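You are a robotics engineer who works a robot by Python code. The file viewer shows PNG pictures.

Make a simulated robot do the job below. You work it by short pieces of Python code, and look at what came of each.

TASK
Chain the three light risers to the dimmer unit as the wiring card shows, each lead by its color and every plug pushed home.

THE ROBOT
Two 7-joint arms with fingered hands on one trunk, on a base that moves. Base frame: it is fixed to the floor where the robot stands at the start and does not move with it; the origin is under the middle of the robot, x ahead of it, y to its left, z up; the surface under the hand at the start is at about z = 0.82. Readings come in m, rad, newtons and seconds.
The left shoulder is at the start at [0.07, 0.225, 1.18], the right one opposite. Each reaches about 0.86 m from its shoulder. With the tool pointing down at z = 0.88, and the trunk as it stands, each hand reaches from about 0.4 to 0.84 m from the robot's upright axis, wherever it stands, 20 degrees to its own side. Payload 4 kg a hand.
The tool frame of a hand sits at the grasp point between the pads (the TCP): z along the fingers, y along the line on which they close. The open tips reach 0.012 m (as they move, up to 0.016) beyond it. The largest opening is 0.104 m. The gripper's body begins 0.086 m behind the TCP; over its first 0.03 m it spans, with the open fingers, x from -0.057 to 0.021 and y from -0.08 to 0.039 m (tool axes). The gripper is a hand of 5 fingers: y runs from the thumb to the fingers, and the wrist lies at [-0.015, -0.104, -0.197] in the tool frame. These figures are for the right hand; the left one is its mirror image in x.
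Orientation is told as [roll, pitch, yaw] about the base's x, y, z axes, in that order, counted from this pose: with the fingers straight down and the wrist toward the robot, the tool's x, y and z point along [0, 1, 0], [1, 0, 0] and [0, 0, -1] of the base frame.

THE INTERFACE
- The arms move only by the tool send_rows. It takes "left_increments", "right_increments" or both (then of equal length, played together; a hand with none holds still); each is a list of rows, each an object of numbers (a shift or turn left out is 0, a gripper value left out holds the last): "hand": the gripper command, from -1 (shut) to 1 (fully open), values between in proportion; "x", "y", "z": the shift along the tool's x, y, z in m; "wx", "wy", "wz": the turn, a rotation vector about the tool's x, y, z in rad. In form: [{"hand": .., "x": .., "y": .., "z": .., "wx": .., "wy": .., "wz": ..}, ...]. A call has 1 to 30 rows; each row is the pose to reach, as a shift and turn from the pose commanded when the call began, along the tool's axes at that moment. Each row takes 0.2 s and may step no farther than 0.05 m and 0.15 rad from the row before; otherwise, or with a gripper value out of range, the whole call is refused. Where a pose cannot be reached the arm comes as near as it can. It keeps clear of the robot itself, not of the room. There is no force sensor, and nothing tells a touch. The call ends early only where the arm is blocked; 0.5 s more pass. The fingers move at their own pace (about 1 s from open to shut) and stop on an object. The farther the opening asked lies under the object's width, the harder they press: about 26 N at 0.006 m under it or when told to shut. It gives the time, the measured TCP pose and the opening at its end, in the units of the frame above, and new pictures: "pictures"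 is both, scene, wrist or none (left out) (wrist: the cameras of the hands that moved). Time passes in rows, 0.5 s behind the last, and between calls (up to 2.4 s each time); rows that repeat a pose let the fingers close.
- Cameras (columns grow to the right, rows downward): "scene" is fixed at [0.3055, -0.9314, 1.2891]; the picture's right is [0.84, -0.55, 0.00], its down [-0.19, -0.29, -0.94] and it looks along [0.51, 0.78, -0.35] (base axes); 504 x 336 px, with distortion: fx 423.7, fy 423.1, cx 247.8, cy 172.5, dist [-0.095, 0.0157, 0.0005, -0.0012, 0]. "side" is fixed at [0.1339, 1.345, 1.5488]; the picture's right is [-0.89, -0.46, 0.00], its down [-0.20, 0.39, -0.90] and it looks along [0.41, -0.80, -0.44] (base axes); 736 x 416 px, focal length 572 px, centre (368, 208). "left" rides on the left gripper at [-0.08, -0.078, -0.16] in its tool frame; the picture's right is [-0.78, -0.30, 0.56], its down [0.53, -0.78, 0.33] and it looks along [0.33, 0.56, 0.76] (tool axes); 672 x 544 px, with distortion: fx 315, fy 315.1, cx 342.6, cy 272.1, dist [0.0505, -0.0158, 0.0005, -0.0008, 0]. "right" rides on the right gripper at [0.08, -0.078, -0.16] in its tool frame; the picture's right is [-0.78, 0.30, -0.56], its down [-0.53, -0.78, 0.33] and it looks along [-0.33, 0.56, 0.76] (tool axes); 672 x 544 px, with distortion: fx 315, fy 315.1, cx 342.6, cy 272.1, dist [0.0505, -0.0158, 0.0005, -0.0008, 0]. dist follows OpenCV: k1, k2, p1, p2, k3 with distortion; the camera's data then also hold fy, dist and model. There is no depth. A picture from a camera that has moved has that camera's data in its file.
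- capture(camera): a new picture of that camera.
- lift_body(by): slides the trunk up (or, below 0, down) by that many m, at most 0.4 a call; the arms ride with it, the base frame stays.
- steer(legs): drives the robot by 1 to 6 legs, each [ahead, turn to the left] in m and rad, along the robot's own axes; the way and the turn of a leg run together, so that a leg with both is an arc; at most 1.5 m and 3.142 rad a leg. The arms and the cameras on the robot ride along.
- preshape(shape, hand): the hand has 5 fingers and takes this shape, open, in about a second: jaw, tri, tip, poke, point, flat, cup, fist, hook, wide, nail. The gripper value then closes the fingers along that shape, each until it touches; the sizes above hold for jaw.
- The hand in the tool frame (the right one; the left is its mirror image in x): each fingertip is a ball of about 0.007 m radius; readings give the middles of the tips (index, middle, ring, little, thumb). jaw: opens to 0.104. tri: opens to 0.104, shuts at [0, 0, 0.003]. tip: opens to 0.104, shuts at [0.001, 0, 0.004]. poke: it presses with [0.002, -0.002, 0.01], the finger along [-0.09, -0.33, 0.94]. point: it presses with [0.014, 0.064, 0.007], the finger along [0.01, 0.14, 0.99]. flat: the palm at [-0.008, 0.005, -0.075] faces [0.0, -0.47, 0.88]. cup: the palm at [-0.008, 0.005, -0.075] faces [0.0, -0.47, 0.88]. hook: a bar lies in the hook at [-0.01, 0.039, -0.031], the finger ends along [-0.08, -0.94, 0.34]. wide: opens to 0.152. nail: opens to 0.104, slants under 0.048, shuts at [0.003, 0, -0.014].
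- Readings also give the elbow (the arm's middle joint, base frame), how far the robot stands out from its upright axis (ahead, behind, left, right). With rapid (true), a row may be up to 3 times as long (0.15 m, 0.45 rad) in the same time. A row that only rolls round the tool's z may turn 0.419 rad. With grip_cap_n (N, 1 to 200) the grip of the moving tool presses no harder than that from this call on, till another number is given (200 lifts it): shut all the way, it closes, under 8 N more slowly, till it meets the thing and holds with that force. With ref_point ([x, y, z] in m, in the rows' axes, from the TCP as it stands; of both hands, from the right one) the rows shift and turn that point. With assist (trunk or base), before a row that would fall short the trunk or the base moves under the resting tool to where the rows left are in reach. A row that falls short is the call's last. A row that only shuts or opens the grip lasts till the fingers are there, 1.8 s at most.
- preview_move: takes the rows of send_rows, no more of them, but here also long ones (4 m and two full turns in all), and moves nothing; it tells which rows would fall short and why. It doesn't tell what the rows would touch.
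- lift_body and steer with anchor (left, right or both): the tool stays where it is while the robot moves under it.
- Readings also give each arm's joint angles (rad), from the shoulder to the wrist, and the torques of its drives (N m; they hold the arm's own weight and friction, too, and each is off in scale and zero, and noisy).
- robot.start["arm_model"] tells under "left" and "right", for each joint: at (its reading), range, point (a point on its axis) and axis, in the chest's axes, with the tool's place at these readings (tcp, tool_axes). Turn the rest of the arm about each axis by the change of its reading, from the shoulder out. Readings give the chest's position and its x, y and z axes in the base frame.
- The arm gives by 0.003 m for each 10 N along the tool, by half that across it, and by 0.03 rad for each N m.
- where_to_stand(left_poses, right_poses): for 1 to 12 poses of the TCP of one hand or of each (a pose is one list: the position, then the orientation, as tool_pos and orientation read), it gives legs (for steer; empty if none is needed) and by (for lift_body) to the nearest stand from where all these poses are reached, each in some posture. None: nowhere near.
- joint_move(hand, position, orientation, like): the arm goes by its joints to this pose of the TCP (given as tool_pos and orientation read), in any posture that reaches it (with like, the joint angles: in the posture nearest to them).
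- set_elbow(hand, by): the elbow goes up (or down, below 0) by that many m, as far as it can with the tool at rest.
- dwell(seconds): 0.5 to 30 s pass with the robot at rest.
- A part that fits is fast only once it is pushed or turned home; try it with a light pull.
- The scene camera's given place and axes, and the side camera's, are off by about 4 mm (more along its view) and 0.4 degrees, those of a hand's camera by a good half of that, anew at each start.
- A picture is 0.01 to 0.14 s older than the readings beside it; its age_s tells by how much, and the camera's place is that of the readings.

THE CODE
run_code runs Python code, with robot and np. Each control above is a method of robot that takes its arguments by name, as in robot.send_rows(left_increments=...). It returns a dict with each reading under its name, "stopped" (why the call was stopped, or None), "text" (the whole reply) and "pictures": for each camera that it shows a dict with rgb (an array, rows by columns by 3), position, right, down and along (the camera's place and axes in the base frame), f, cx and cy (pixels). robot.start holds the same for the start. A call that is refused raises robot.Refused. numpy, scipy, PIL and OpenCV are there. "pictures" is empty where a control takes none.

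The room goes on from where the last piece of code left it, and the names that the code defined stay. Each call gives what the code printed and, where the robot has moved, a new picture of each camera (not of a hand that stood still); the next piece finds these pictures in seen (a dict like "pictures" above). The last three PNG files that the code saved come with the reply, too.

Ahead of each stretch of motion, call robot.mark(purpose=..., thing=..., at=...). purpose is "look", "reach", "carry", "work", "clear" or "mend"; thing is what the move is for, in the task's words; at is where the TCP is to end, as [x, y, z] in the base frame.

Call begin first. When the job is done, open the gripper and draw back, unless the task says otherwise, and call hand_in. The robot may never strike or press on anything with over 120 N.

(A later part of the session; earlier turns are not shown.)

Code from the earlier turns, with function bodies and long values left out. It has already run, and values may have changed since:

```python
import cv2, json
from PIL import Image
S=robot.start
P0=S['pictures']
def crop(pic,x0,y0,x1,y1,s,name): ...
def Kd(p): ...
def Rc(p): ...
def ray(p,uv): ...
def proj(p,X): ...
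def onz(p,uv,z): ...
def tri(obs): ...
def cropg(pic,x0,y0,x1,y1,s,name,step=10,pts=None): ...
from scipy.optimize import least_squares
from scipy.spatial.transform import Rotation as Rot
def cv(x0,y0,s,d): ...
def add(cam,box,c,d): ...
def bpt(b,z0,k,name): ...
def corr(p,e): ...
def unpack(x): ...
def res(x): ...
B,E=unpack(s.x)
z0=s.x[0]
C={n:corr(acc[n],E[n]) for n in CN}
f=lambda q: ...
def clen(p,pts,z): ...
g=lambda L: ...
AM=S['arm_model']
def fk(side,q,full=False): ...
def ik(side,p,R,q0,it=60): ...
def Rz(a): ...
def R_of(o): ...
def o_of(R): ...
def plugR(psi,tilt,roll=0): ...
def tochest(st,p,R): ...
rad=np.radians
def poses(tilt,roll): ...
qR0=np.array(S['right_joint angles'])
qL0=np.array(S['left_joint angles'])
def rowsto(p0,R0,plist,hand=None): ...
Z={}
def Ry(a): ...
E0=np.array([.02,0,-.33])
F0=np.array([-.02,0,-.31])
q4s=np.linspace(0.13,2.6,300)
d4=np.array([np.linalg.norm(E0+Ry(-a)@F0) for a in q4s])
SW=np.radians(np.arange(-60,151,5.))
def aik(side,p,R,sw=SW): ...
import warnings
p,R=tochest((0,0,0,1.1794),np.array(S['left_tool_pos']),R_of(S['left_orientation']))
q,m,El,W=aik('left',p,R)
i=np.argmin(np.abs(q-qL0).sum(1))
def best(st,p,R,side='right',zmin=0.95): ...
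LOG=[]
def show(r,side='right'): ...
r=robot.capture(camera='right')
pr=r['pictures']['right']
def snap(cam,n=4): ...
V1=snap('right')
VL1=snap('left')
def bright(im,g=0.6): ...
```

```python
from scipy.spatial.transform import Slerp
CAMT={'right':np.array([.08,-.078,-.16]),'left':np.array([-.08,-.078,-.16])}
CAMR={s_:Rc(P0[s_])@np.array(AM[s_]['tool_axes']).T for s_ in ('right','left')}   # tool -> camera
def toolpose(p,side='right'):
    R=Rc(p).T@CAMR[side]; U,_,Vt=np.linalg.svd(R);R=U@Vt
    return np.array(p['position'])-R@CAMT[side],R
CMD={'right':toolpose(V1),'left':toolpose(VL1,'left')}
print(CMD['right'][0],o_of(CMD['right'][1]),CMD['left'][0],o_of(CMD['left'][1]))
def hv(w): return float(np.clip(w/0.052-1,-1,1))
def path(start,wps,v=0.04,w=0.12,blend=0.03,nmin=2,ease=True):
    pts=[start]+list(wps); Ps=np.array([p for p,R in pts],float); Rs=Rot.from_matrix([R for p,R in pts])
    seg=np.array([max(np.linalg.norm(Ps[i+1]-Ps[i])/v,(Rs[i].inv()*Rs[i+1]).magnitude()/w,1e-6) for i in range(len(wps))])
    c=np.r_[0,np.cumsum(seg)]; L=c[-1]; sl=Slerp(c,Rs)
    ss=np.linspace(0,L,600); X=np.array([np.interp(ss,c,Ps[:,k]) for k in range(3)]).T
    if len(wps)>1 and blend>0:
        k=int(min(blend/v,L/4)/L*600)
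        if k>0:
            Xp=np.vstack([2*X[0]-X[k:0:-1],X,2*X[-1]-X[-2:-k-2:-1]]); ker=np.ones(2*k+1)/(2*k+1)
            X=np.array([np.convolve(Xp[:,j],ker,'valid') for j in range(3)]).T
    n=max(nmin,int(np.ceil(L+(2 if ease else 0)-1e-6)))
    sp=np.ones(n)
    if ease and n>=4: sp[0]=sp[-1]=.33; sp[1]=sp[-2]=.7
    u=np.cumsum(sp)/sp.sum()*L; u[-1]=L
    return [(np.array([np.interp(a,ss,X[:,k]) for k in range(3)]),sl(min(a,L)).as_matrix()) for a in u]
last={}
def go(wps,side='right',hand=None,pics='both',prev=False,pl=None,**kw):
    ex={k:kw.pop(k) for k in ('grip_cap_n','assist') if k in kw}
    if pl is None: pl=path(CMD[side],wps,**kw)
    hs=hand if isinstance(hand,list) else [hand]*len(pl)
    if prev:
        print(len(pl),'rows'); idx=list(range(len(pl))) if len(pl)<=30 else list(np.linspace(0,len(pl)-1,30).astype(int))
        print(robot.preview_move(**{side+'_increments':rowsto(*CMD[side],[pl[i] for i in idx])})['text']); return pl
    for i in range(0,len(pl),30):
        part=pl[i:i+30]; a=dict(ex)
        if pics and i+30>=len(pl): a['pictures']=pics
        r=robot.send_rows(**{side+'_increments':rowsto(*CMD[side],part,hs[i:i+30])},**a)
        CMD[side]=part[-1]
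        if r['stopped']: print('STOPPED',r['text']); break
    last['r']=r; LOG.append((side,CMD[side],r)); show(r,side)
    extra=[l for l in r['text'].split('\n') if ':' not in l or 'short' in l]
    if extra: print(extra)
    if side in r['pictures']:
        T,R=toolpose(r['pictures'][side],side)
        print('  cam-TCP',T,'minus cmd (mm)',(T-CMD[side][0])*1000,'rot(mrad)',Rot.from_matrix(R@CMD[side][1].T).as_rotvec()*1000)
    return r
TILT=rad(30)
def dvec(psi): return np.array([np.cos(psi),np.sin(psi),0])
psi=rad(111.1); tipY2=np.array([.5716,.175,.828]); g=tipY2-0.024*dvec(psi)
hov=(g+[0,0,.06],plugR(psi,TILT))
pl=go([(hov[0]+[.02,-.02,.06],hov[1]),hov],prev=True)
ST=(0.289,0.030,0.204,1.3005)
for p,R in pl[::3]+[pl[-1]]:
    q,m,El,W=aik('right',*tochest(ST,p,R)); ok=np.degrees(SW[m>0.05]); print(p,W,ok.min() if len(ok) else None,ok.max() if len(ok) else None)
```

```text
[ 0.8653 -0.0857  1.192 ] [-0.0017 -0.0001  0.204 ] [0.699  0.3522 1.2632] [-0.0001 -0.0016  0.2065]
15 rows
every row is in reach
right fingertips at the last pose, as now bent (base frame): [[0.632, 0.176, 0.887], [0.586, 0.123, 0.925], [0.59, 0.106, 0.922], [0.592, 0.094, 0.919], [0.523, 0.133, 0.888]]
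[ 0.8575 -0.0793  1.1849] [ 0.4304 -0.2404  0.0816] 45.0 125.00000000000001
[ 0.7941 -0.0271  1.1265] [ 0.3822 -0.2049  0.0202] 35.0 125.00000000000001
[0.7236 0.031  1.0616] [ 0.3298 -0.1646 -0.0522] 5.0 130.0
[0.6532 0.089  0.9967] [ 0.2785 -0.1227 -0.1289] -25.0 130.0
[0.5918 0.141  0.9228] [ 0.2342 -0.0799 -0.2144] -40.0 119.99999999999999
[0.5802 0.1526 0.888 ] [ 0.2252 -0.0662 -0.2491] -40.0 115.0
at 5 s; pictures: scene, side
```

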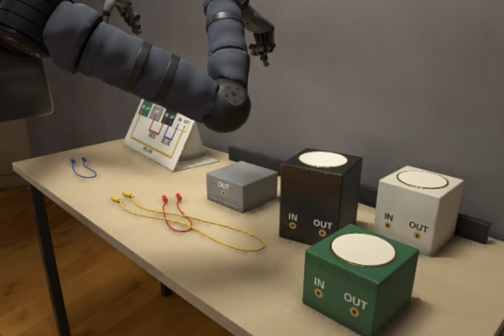

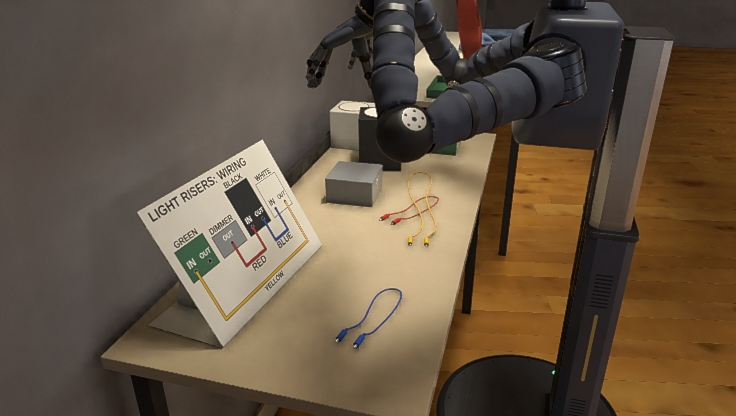

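```python
hov=(g+[0,0,.055],plugR(psi,TILT))
robot.mark(purpose='reach',thing='yellow lead plug',at=[float(a) for a in g])
r=go([(hov[0]+[.02,-.02,.06],hov[1]),hov],hand=hv(0.028))
V2=snap('right')
print(proj(V2,[tipY2,tipY2-0.043*dvec(psi)]))
u=proj(V2,g).astype(int)
cropg(bright(V2['rgb'],.8),u[0]-80,u[1]-70,u[0]+100,u[1]+110,6,'a.png',pts=proj(V2,[tipY2,tipY2-0.043*dvec(psi)]))
```

```text
t 8.6 stopped None | pos [0.578, 0.1532, 0.884] ori [0.522, 0.002, 0.366] w 0.0285
  q [0.108, 0.442, -1.122, 2.162, -0.086, -1.08, 1.288] tau [3.96, -0.92, 1.06, 5.05, -0.32, 0.56, -0.04] elbow [0.4696, -0.2874, 0.9963]
  tips [[0.0009, 0.0209, 0.005], [-0.0095, -0.0041, -0.0465], [-0.0248, -0.0068, -0.0557], [-0.0376, -0.0077, -0.0614], [-0.0002, -0.0214, 0.0033]] chest [0.2886, 0.0306, 1.3029]
  cam-TCP [0.5793 0.1541 0.8839] minus cmd (mm) [-0.8951  1.4958  0.9436] rot(mrad) [-4.2302  0.4828 -3.1684]
[[302.7232 350.6494]
 [356.7833 369.0643]]
at 9 s; pictures: scene, right, side, a.png
```

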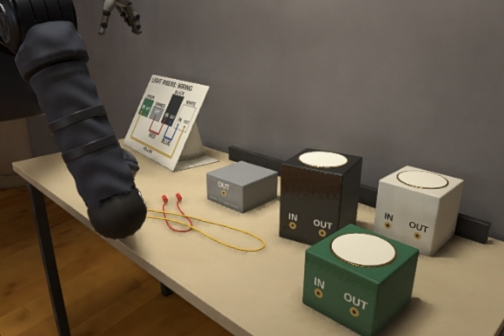

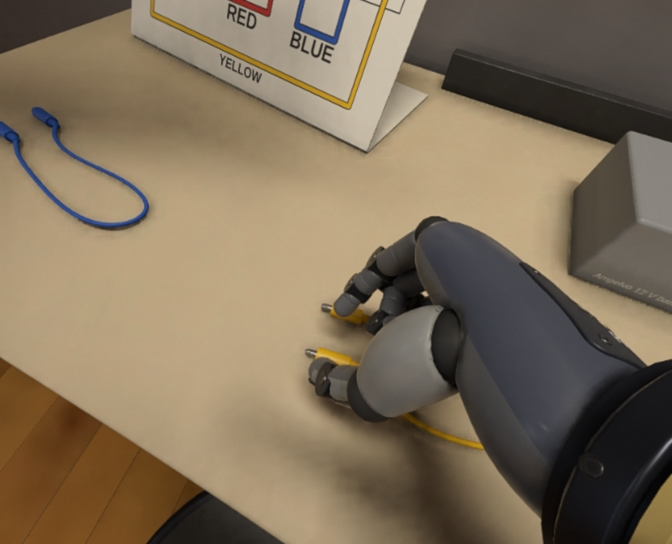

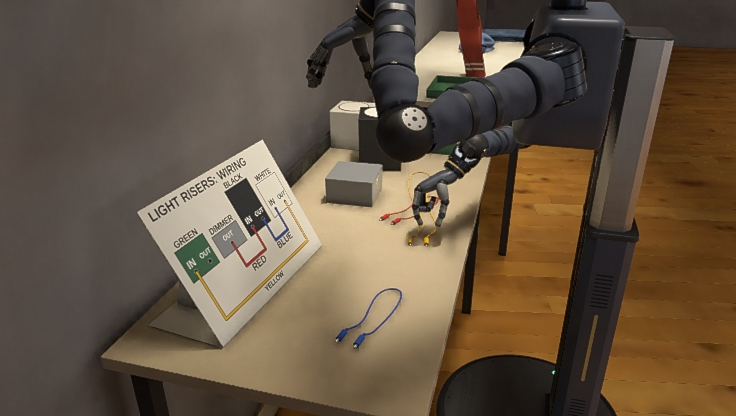

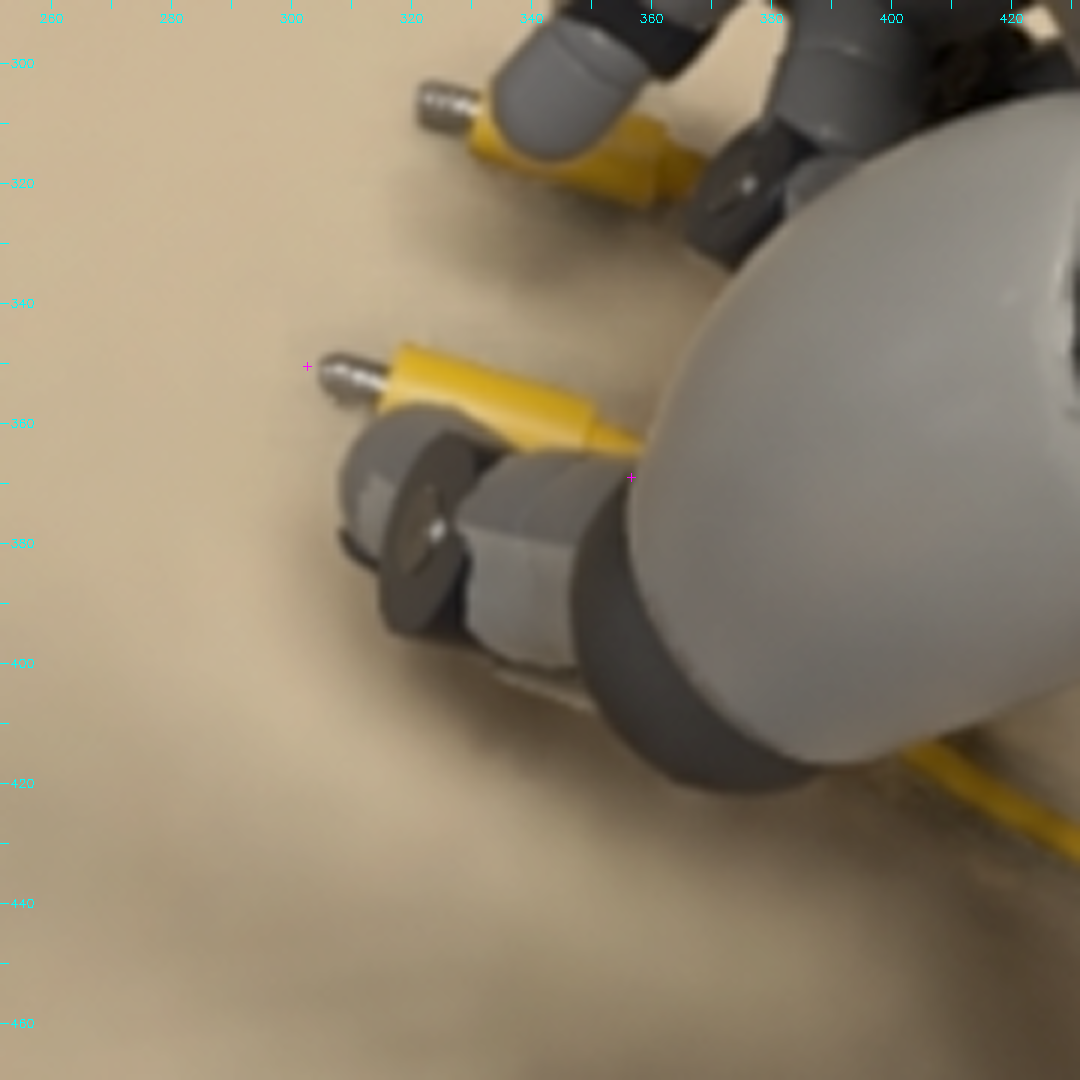

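```python
x0_,y0_=u[0]-80,u[1]-70; print(x0_,y0_)
px=lambda a,b,s=6:np.array([x0_+a/s-.5,y0_+b/s-.5])
V2c=corr(V2,E['right'])
tips=V2c and px(319,371)
for Vv in (V2,V2c):
    print(tri([(Vv,px(319,371)),(C['left'],np.array([400+291/4-.5,1165/4-.5]))]))
    print(tri([(Vv,px(417,103)),(C['left'],np.array([400+203/4-.5,1108/4-.5]))]))
    a=onz(Vv,px(319,371),.828);b=onz(Vv,px(590,433),.828); print(a,b,np.linalg.norm(a-b),np.degrees(np.arctan2(*(a-b)[1::-1])))
    e1=onz(Vv,px(404,343),.828);e2=onz(Vv,px(595,401),.828); print(np.degrees(np.arctan2(*(e1-e2)[1::-1])),np.linalg.norm(e1-e2))
T,R=toolpose(V2); ft=np.array(r['right_fingertips'])
pts=proj(V2,[T+R@ft[0],T+R@ft[4],T]); print(pts)
cropg(bright(V2['rgb'],.8),290,270,390,410,8,'a.png',pts=np.vstack([pts,proj(V2c,[T+R@ft[0],T+R@ft[4]])]))
cropg(V2['rgb'],540,110,672,330,5,'b.png',pts=proj(V2c,[bpt(B['D'],z0,k,'D') for k in ['BLT','FLT','FLB','BLB']]))
cropg(seen['side']['rgb'],395,185,460,255,14,'c.png',pts=proj(C['side'],[T+R@ft[0],T+R@ft[4]]))
```

```text
252 290
(array([0.5753, 0.1763, 0.8176]), [array([ 0.1, -0.6]), array([0.3, 0.1])])
(array([0.6145, 0.1926, 0.8159]), [array([ 0.2, -0.4]), array([0.2, 0.2])])
[0.5721 0.1735 0.828 ] [0.5881 0.1423 0.828 ] 0.035096364845677616 117.039658121551
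112.92132686437715 0.025474013012534245
(array([0.5742, 0.1762, 0.8209]), [array([ 0.1, -0.3]), array([0.2, 0.1])])
(array([0.613 , 0.1924, 0.8191]), [array([ 0.2, -0.4]), array([0.2, 0.2])])
[0.5721 0.1743 0.828 ] [0.5879 0.1432 0.828 ] 0.03492415068082696 116.88464987468637
112.76142636904181 0.025349046879315773
[[341.0331 303.3126]
 [322.1236 364.645 ]
 [336.4109 330.5749]]
at 9 s; pictures: a.png, b.png, c.png
```

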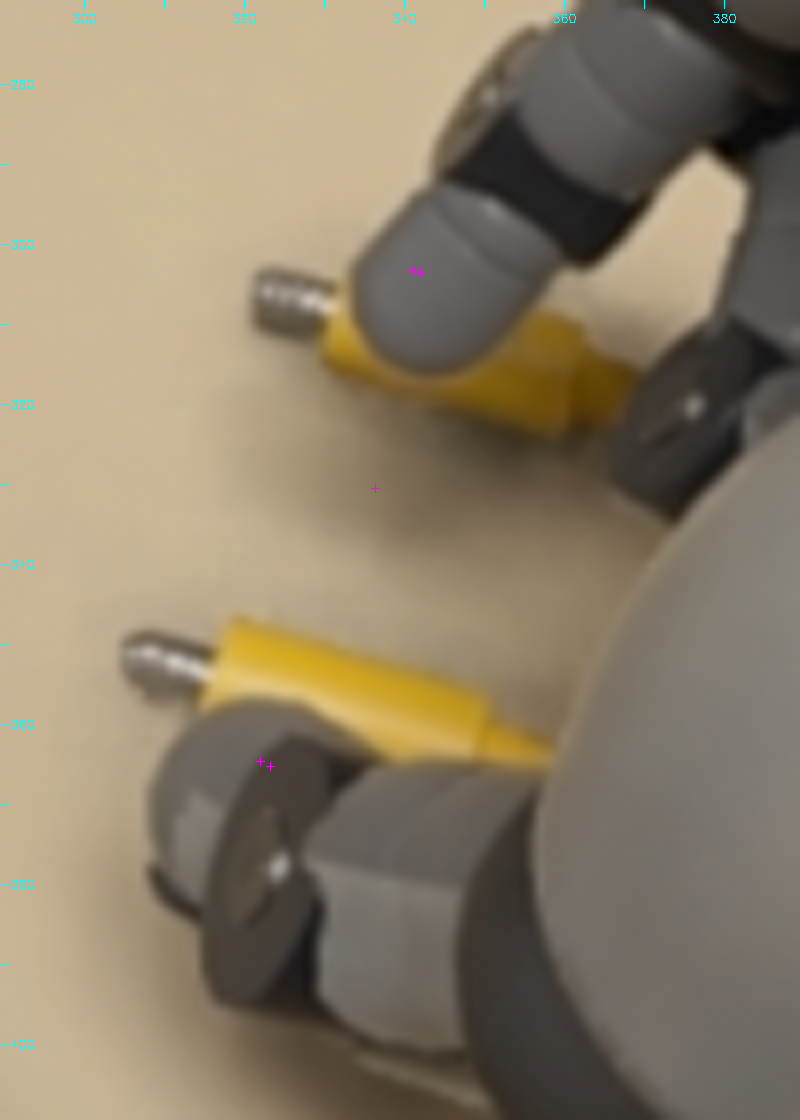

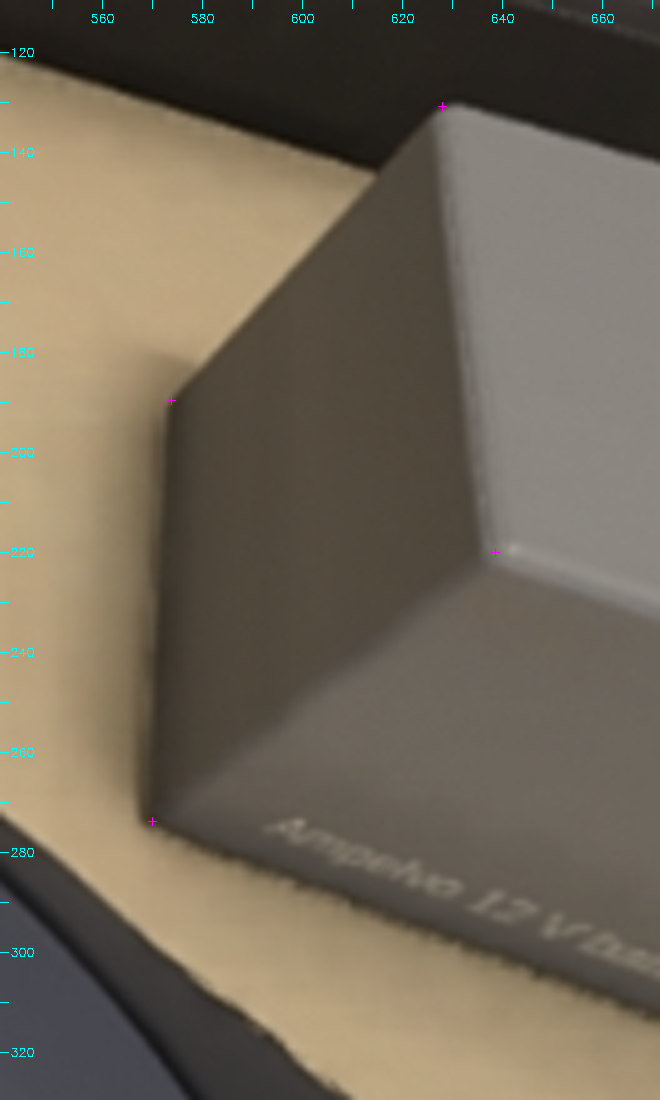

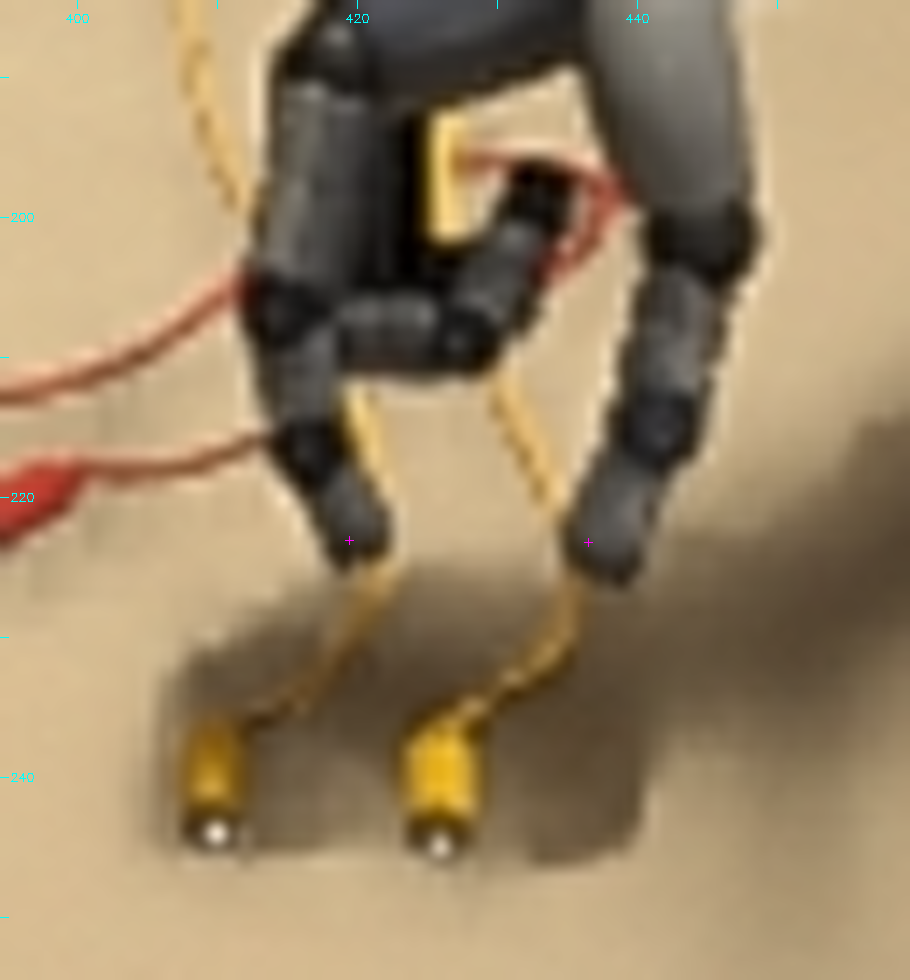

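```python
psi=rad(112); tipY2=np.array([.5727,.1748,.826])
off=np.array([-.0009,.0015,.0009])
gp=tipY2-0.0265*dvec(psi); gp[2]=0.8305
r=go([(gp-off,plugR(psi,TILT))],v=0.02)
V3=snap('right')
T,R=toolpose(V3); ft=np.array(r['right_fingertips'])
cropg(bright(V3['rgb'],.8),280,270,400,410,8,'a.png',pts=proj(V3,[T+R@ft[0],T+R@ft[4],tipY2]))
cropg(bright(snap('side')['rgb'],.8),395,200,460,260,14,'c.png',pts=proj(C['side'],[T+R@ft[0],T+R@ft[4]]))
```

```text
t 10.0 stopped None | pos [0.5821, 0.1485, 0.8326] ori [0.526, 0.004, 0.385] w 0.0289
  q [0.079, 0.459, -1.119, 2.011, -0.098, -0.892, 1.288] tau [3.93, 0.33, 0.86, 4.01, -0.1, 0.42, -0.24] elbow [0.4617, -0.2974, 0.997]
  tips [[0.0009, 0.0209, 0.005], [-0.0095, -0.0041, -0.0465], [-0.0248, -0.0068, -0.0557], [-0.0376, -0.0077, -0.0614], [0.0013, -0.0221, 0.003]] chest [0.2882, 0.0301, 1.303]
  cam-TCP [0.5831 0.1483 0.8318] minus cmd (mm) [-0.473  -0.4053  2.1948] rot(mrad) [-0.1987  1.9569  0.0432]
at 10 s; pictures: scene, right, side, a.png, c.png
```

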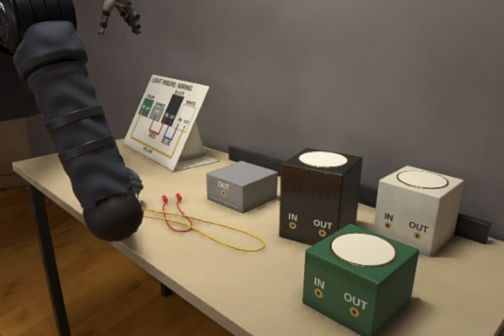

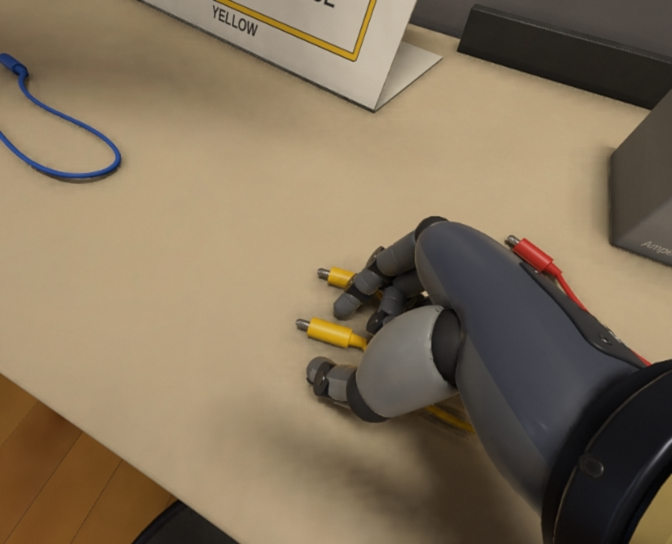

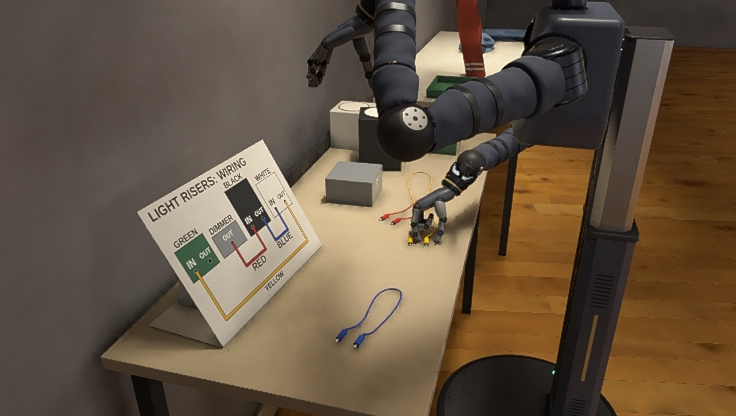

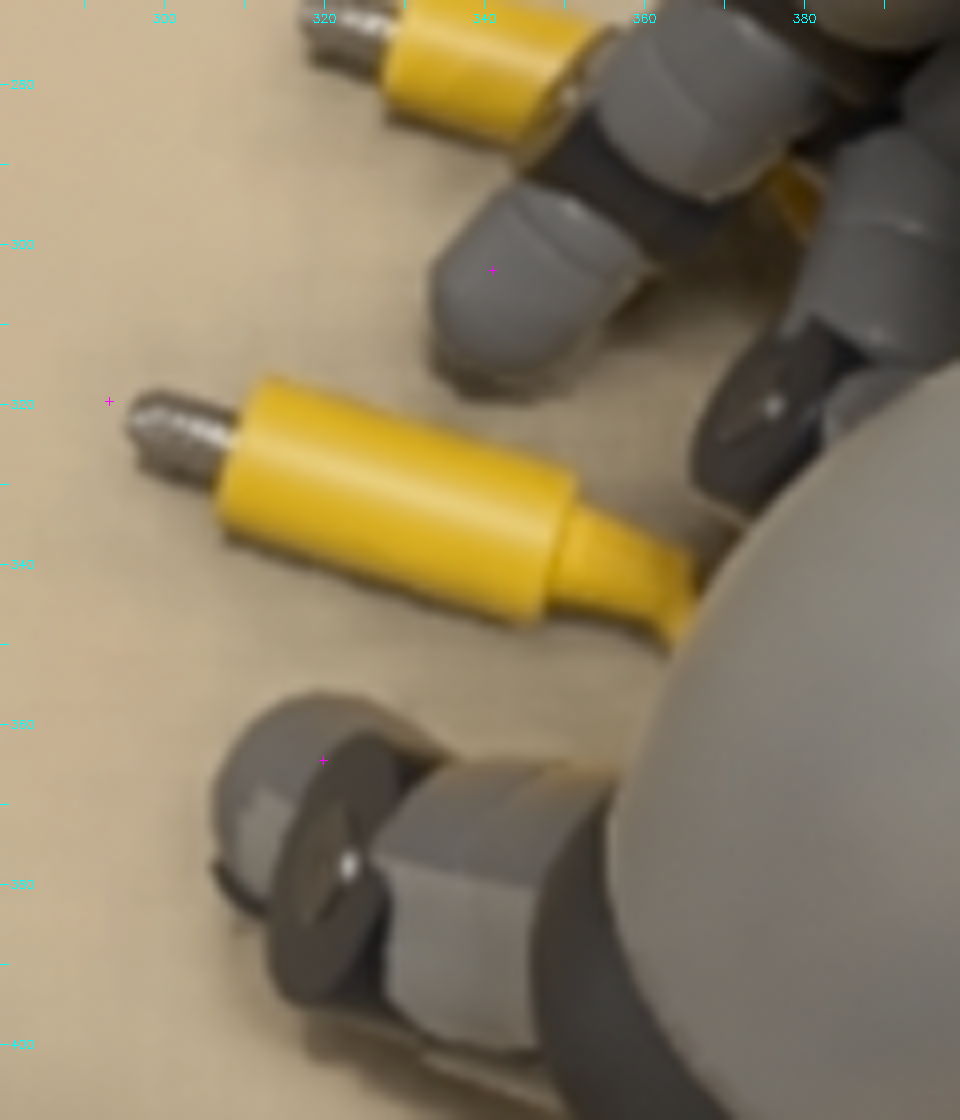

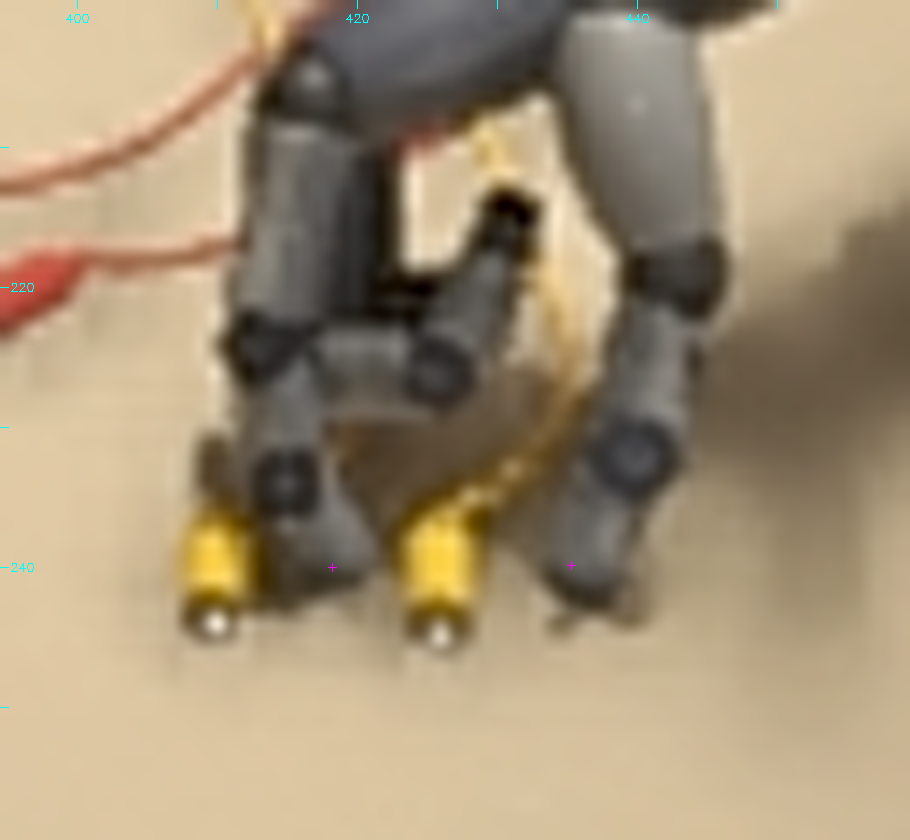

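```python
r=go(None,pl=[CMD['right']],hand=-1,grip_cap_n=15)
V4=r['pictures']['right']
robot.mark(purpose='carry',thing='yellow lead plug to green IN',at=[0.715,-0.503,0.863])
p,R=CMD['right']
r=go([(p+[0,0,.03],R)],v=0.012)
V5=snap('right')
T,R=toolpose(V5); ft=np.array(r['right_fingertips'])
cropg(bright(V4['rgb'],.8),280,280,390,390,8,'a.png')
cropg(bright(V5['rgb'],.8),280,280,390,390,8,'b.png')
cropg(bright(snap('side')['rgb'],.8),395,195,460,255,14,'c.png',pts=proj(C['side'],[T+R@ft[0],T+R@ft[4]]))
```

```text
t 10.9 stopped None | pos [0.5836, 0.1488, 0.8326] ori [0.526, -0.002, 0.384] w 0.0081
  q [0.079, 0.459, -1.117, 2.011, -0.105, -0.888, 1.29] tau [2.65, 0.14, 0.57, 3.4, -0.07, 0.09, -0.13] elbow [0.461, -0.297, 0.997]
  tips [[0.0013, 0.0124, 0.0045], [-0.0095, -0.0041, -0.0465], [-0.0248, -0.0068, -0.0557], [-0.0376, -0.0077, -0.0614], [0.0007, -0.0132, 0.0036]] chest [0.2885, 0.0307, 1.3029]
  cam-TCP [0.5828 0.1485 0.8315] minus cmd (mm) [-0.7764 -0.2285  1.9222] rot(mrad) [ 1.8621 -1.6519 -1.2864]
t 12.5 stopped None | pos [0.5819, 0.1485, 0.8605] ori [0.524, 0.003, 0.387] w 0.0046
  q [0.101, 0.466, -1.121, 2.101, -0.075, -0.986, 1.281] tau [4.01, -0.48, 1.31, 5.41, -0.24, 0.61, -0.04] elbow [0.4694, -0.2991, 1.0017]
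  tips [[0.0019, 0.0088, 0.0053], [-0.0093, -0.0042, -0.0574], [-0.0246, -0.0057, -0.0649], [-0.0375, -0.0061, -0.0701], [0.0016, -0.0109, 0.0032]] chest [0.2888, 0.0306, 1.3025]
  cam-TCP [0.5806 0.1497 0.8602] minus cmd (mm) [-2.9088  0.9402  0.6257] rot(mrad) [-1.7252  2.0982  0.3121]
at 12 s; pictures: scene, right, side, a.png, b.png, c.png
```

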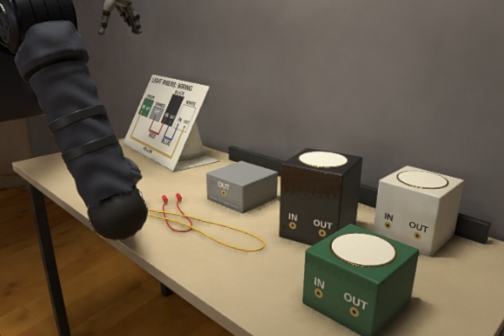

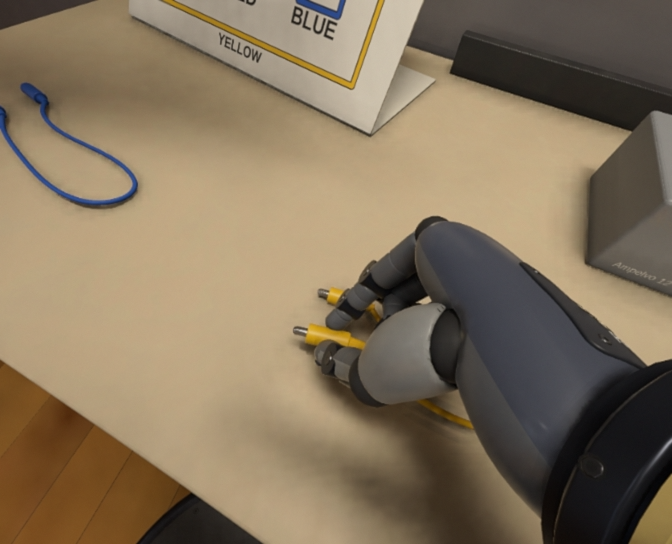

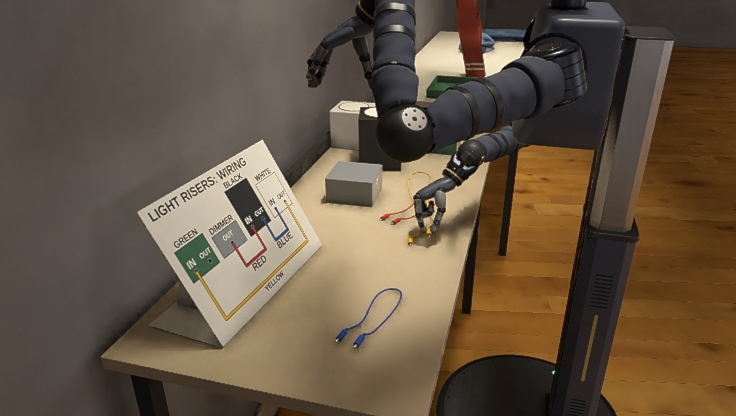

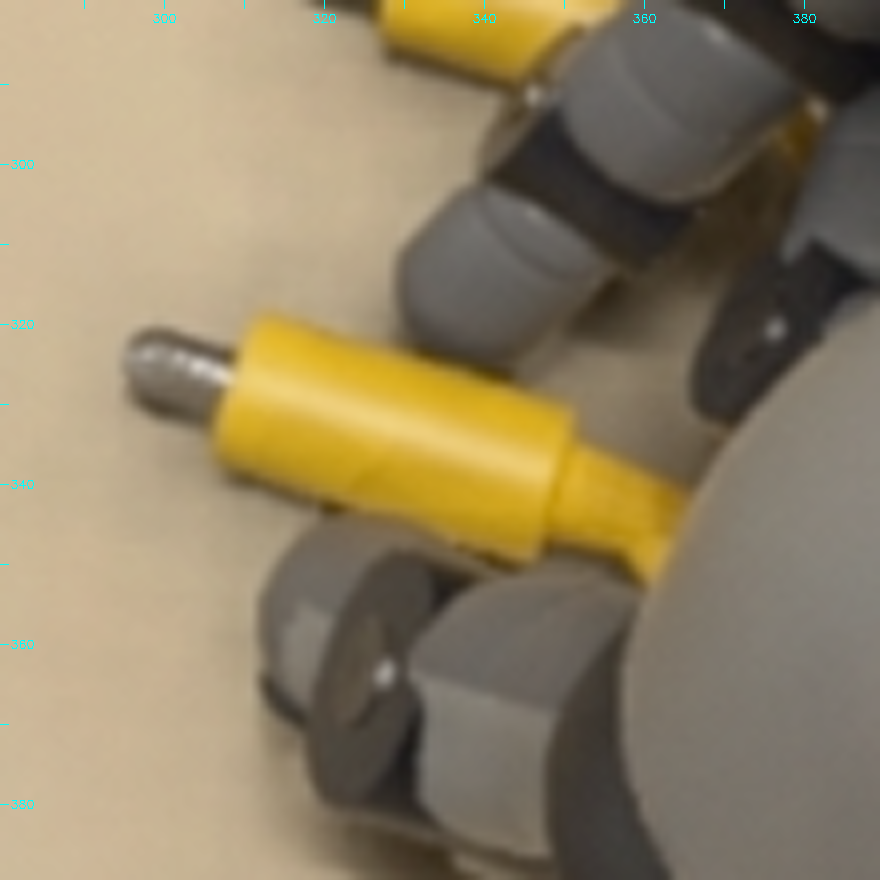

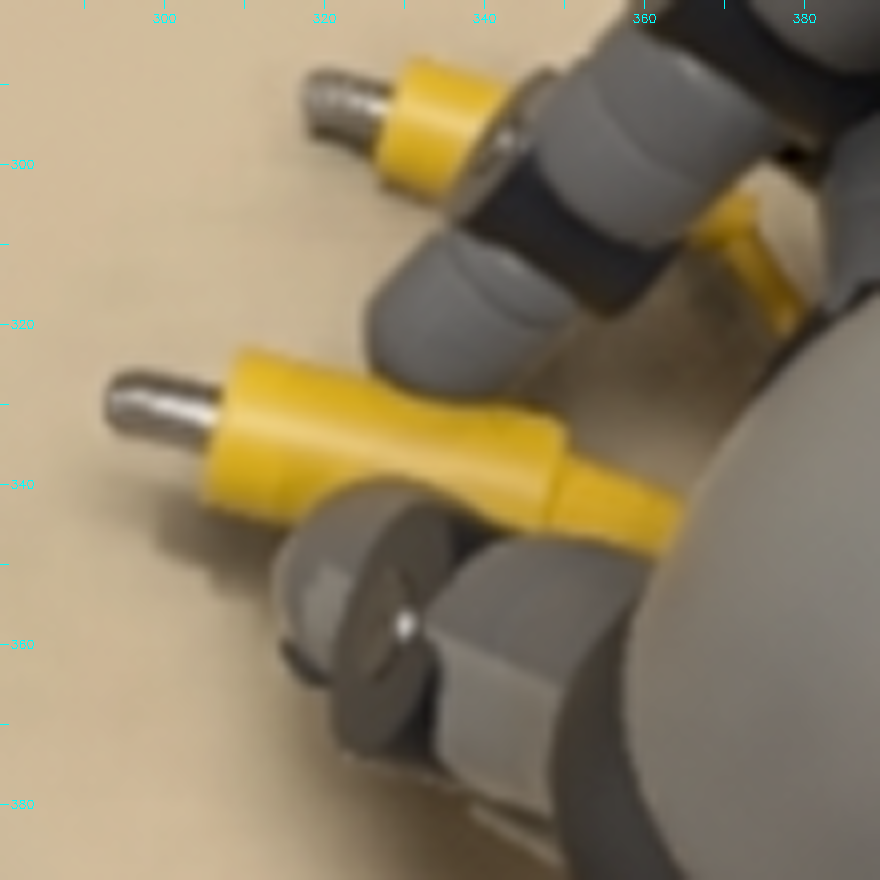

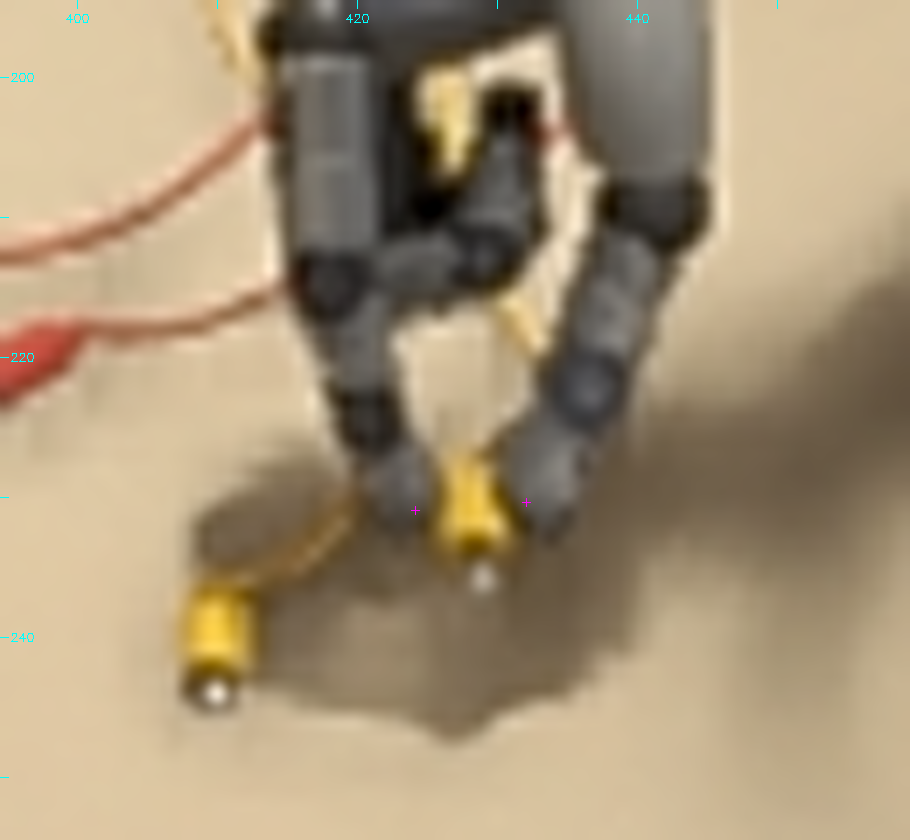

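```python
V5=snap('right',10); SD5=snap('side',6)
cropg(V3['rgb'],288,308,372,356,14,'a.png')
cropg(V5['rgb'],288,312,372,360,14,'b.png')
im=V5['rgb'].astype(float)
print(im[315,300],im[331,312],im[340,310],im[330,298],im[320,335])
Y=lambda im:(im[...,0]+im[...,1])/2*0.74-im[...,2]
a=np.vstack([Y(V3['rgb'].astype(float))[308:356,288:372],Y(im)[312:360,288:372]])
Image.fromarray(cv2.resize(np.clip(a*1.7+60,0,255).astype(np.uint8),None,fx=12,fy=12,interpolation=cv2.INTER_CUBIC)).save('c.png')
```

```text
[183. 162. 128.] [217. 180.  84.] [170. 127.  13.] [148. 139. 128.] [78. 76. 74.]
at 12 s; pictures: a.png, b.png, c.png
```

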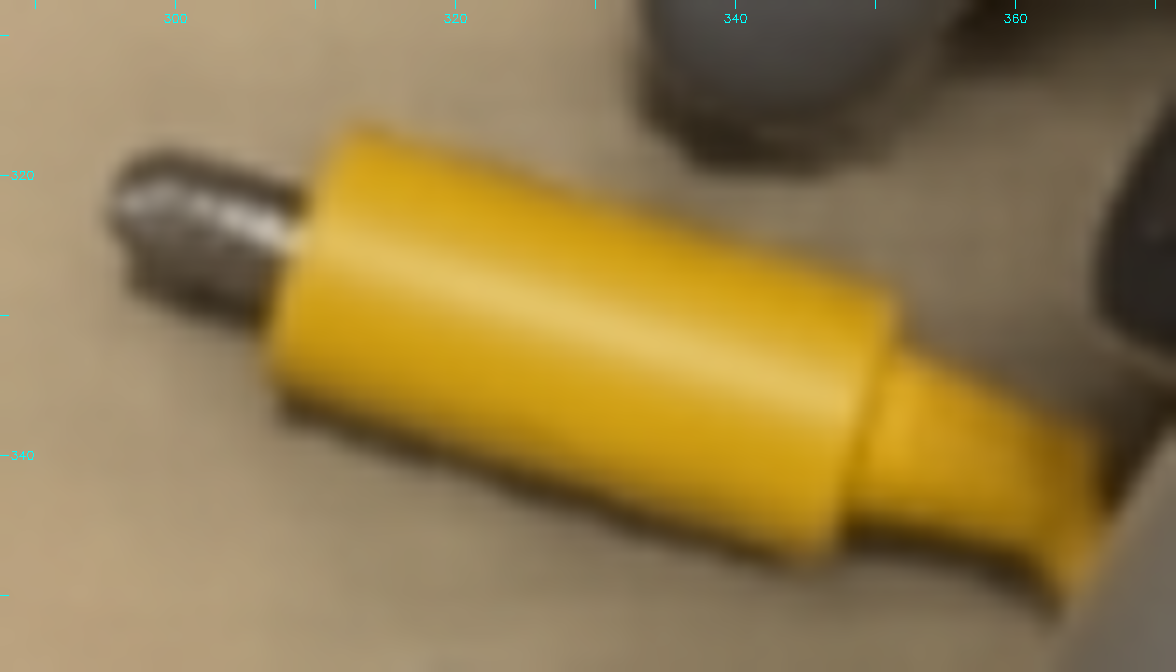

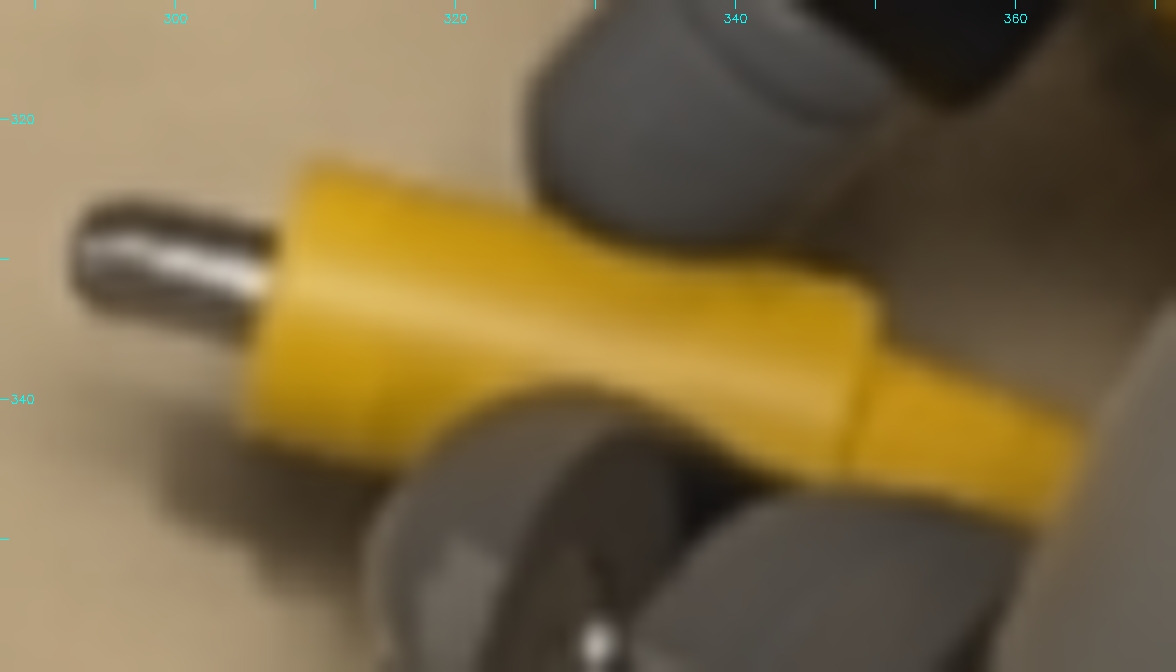

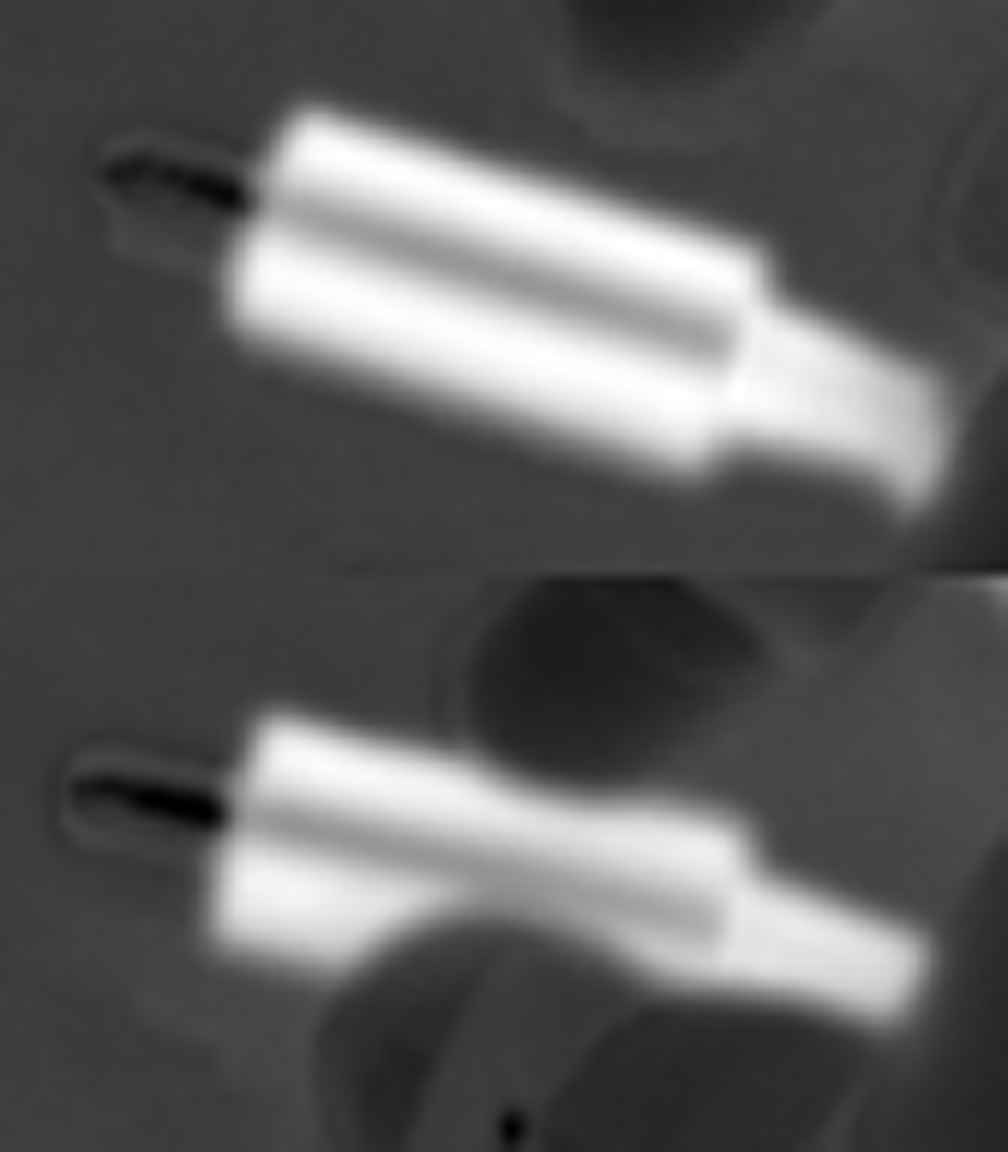

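```python
from scipy.ndimage import map_coordinates, gaussian_filter
# right camera in the tool frame
CT=dict(P0['right']); CT.pop('rgb'); CT['position']=CAMT['right']; CT['right'],CT['down'],CT['along']=CAMR['right']
CT=corr(CT,E['right'])
DIM=dict(rb=.006,Lb=.026,Lt=.009,rt=.00275,rr=.004,Lr=.010,rr2=.0025)
def axis_of(pit,yaw):   # in tool frame; pit: angle from tool x toward tool z, yaw toward tool y
    return np.array([np.cos(yaw)*np.cos(pit),np.sin(yaw),np.cos(yaw)*np.sin(pit)])
def outline(cam,sh,a,D=DIM):
    # sh: centre of the body's front face. returns dict of 3D silhouette points
    v=sh-cam['position']; n=np.cross(a,v); n/=np.linalg.norm(n); m=np.cross(a,n)
    if m@v>0: m=-m        # m toward the camera
    if (proj(cam,sh+n*.001)-proj(cam,sh))[1]>0: n=-n     # n up in the picture
    o={}
    s=np.linspace(.08,.92,12)
    o['top']=np.array([sh-a*D['Lb']*t+n*D['rb'] for t in s]); o['bot']=o['top']-2*n*D['rb']
    th=np.radians([-62,-52,-42,42,52,62]); o['front']=np.array([sh+D['rb']*(np.cos(t)*m+np.sin(t)*n) for t in th])
    th=np.radians([-20,-10,0,10,20]); o['frontm']=np.array([sh+D['rb']*(np.cos(t)*m+np.sin(t)*n) for t in th])
    th=np.radians([-62,-52,52,62]); o['rear']=np.array([sh-a*D['Lb']+D['rb']*(np.cos(t)*m+np.sin(t)*n) for t in th])
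    s=np.linspace(.2,.65,4); o['btop']=np.array([sh+a*D['Lt']*t+n*D['rt'] for t in s]); o['bbot']=o['btop']-2*n*D['rt']
    o['tip']=np.array([sh+a*D['Lt']])
    return o
def draw(pic,cam,sh,a,name,box=(284,305,374,362),s=13,D=DIM,extra=None):
    x0,y0,x1,y1=box; c=cv2.resize(pic['rgb'][y0:y1,x0:x1],None,fx=s,fy=s,interpolation=cv2.INTER_CUBIC).copy()
    e1=np.cross(a,[0.1,1,0.3]);e1/=np.linalg.norm(e1);e2=np.cross(a,e1);t=np.linspace(0,2*np.pi,40)[:,None]
    def pl(X,col):
        U=(np.atleast_2d(proj(cam,X))-[x0-.5,y0-.5])*s; cv2.polylines(c,[U.astype(np.int32)],False,col,1,cv2.LINE_AA)
    for dd,rr in [(0,D['rb']),(-D['Lb'],D['rb']),(D['Lt']-.0015,D['rt'])]: pl(sh+a*dd+rr*(np.cos(t)*e1+np.sin(t)*e2),(0,0,255))
    o=outline(cam,sh,a,D)
    for k in('top','bot','btop','bbot'): pl(o[k],(0,0,255))
    pl(np.array([sh,sh+a*D['Lt']]),(255,0,0))
    if extra is not None:
        for u_,v_ in extra: cv2.circle(c,(int((u_-x0+.5)*s),int((v_-y0+.5)*s)),2,(0,255,0),-1)
    Image.fromarray(c).save(name)
def edge(F,p,nrm,rng=2.5):
    t=np.linspace(-rng,rng,51); v=map_coordinates(F,[p[1]+t*nrm[1],p[0]+t*nrm[0]],order=3,mode='nearest')
    g=-np.gradient(v,t); i=np.argmax(g)
    w=np.clip(g-0.5*g[i],0,None); return p+nrm*(w@t/w.sum()),g[i]
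def fitplug(pic,x,F,use,D=DIM,cam=None,free=(),prior=None):
    cam=cam or CT; D=dict(D); L=pic['rgb'].astype(float).mean(2)
    for it in range(3):
        sh,a=x[:3],axis_of(*x[3:5]); o=outline(cam,sh,a,D); ua=proj(cam,sh+a*.001)-proj(cam,sh); ua/=np.linalg.norm(ua); un=np.array([-ua[1],ua[0]])
        if un[1]>0: un=-un
        N=dict(top=un,bot=-un,front=ua,frontm=ua,rear=-ua,btop=un,bbot=-un,tip=ua); M=[]
        for k,idx in use.items():
            U=np.atleast_2d(proj(cam,o[k]))
            for i in idx:
                q,gg=edge(-L if k in('btop','bbot','tip') else F,U[i],N[k],2.5 if it==0 else 1.8); M.append((k,i,q,N[k]))
        def rs(y):
            DD=dict(D); DD.update({k:y[5+j] for j,k in enumerate(free)})
            oo=outline(cam,y[:3],axis_of(*y[3:5]),DD); UU={k:np.atleast_2d(proj(cam,oo[k])) for k in use}
            r=[(UU[k][i]-q)@n/0.15 for k,i,q,n in M]
            return np.r_[r,prior(y) if prior else []]
        s=least_squares(rs,np.r_[x[:5],[D[k] for k in free]],x_scale=[.001]*3+[.05]*2+[.001]*len(free),loss='soft_l1'); x=s.x[:5]; D.update({k:s.x[5+j] for j,k in enumerate(free)})
    sd=np.sqrt(np.diag(np.linalg.pinv(s.jac.T@s.jac)))
    print('sh(mm)',x[:3]*1000,'pit,yaw',np.degrees(x[3:5]),'sd',sd[:3]*1000,np.degrees(sd[3:5]),'rms',np.sqrt(np.mean(s.fun**2)).round(2),{k:round(D[k]*1000,2) for k in free})
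    print('   tip(mm)',(x[:3]+axis_of(*x[3:5])*D['Lt'])*1000)
    return x,D,[m[2] for m in M]
T3,R3=toolpose(V3)
sh=R3.T@(np.array([.5727,.1748,.8272])-.0105*dvec(psi)-T3); sh=onz(corr(V3,E['right']),(309.2,326.2),.8272); sh=R3.T@(sh-T3)
x3=np.r_[sh,TILT,0]
pri=lambda y:[((T3+R3@y[:3])[2]-.8272)/.0001,(R3@axis_of(*y[3:5]))[2]/.005]
full=dict(top=range(12),bot=range(12),front=range(6),rear=range(4),btop=range(4),tip=[0])
x3,D3,M=fitplug(V3,x3,Y(V3['rgb'].astype(float)),full,free=('rb','Lb','Lt','rt'),prior=pri)
draw(V3,CT,x3[:3],axis_of(*x3[3:]),'a.png',D=D3,extra=M)
_=fitplug(V3,x3,Y(V3['rgb'].astype(float)),full,D=D3)
x5=x3+[0.001,-.003,0,0,-.07]
use5=dict(top=[0,1,2,3,10,11],bot=[0,1],front=range(6),rear=[2,3],btop=range(4),bbot=range(4),tip=[0])
x5,_,M=fitplug(V5,x5,Y(V5['rgb'].astype(float)),use5,D=D3)
draw(V5,CT,x5[:3],axis_of(*x5[3:]),'b.png',D=D3,extra=M)
```

```text
sh(mm) [12.93   -0.2182 12.7824] pit,yaw [30.0308 -0.555 ] sd [0.0651 0.0619 0.0992] [0.2851 0.2125] rms 0.47 {'rb': np.float64(5.72), 'Lb': np.float64(25.43), 'Lt': np.float64(9.57), 'rt': np.float64(2.42)}
   tip(mm) [21.2108 -0.3109 17.5693]
sh(mm) [12.8946 -0.1675 12.8853] pit,yaw [29.8494 -0.6457] sd [0.1574 0.1614 0.3444] [0.9571 0.425 ] rms 0.49 {}
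   tip(mm) [21.1904 -0.2753 17.6459]
sh(mm) [12.5421 -4.8364 13.0992] pit,yaw [28.5259 -6.1994] sd [0.1919 0.1944 0.4225] [1.0788 0.4796] rms 0.98 {}
   tip(mm) [20.897  -5.8693 17.6404]
at 12 s; pictures: a.png, b.png
```

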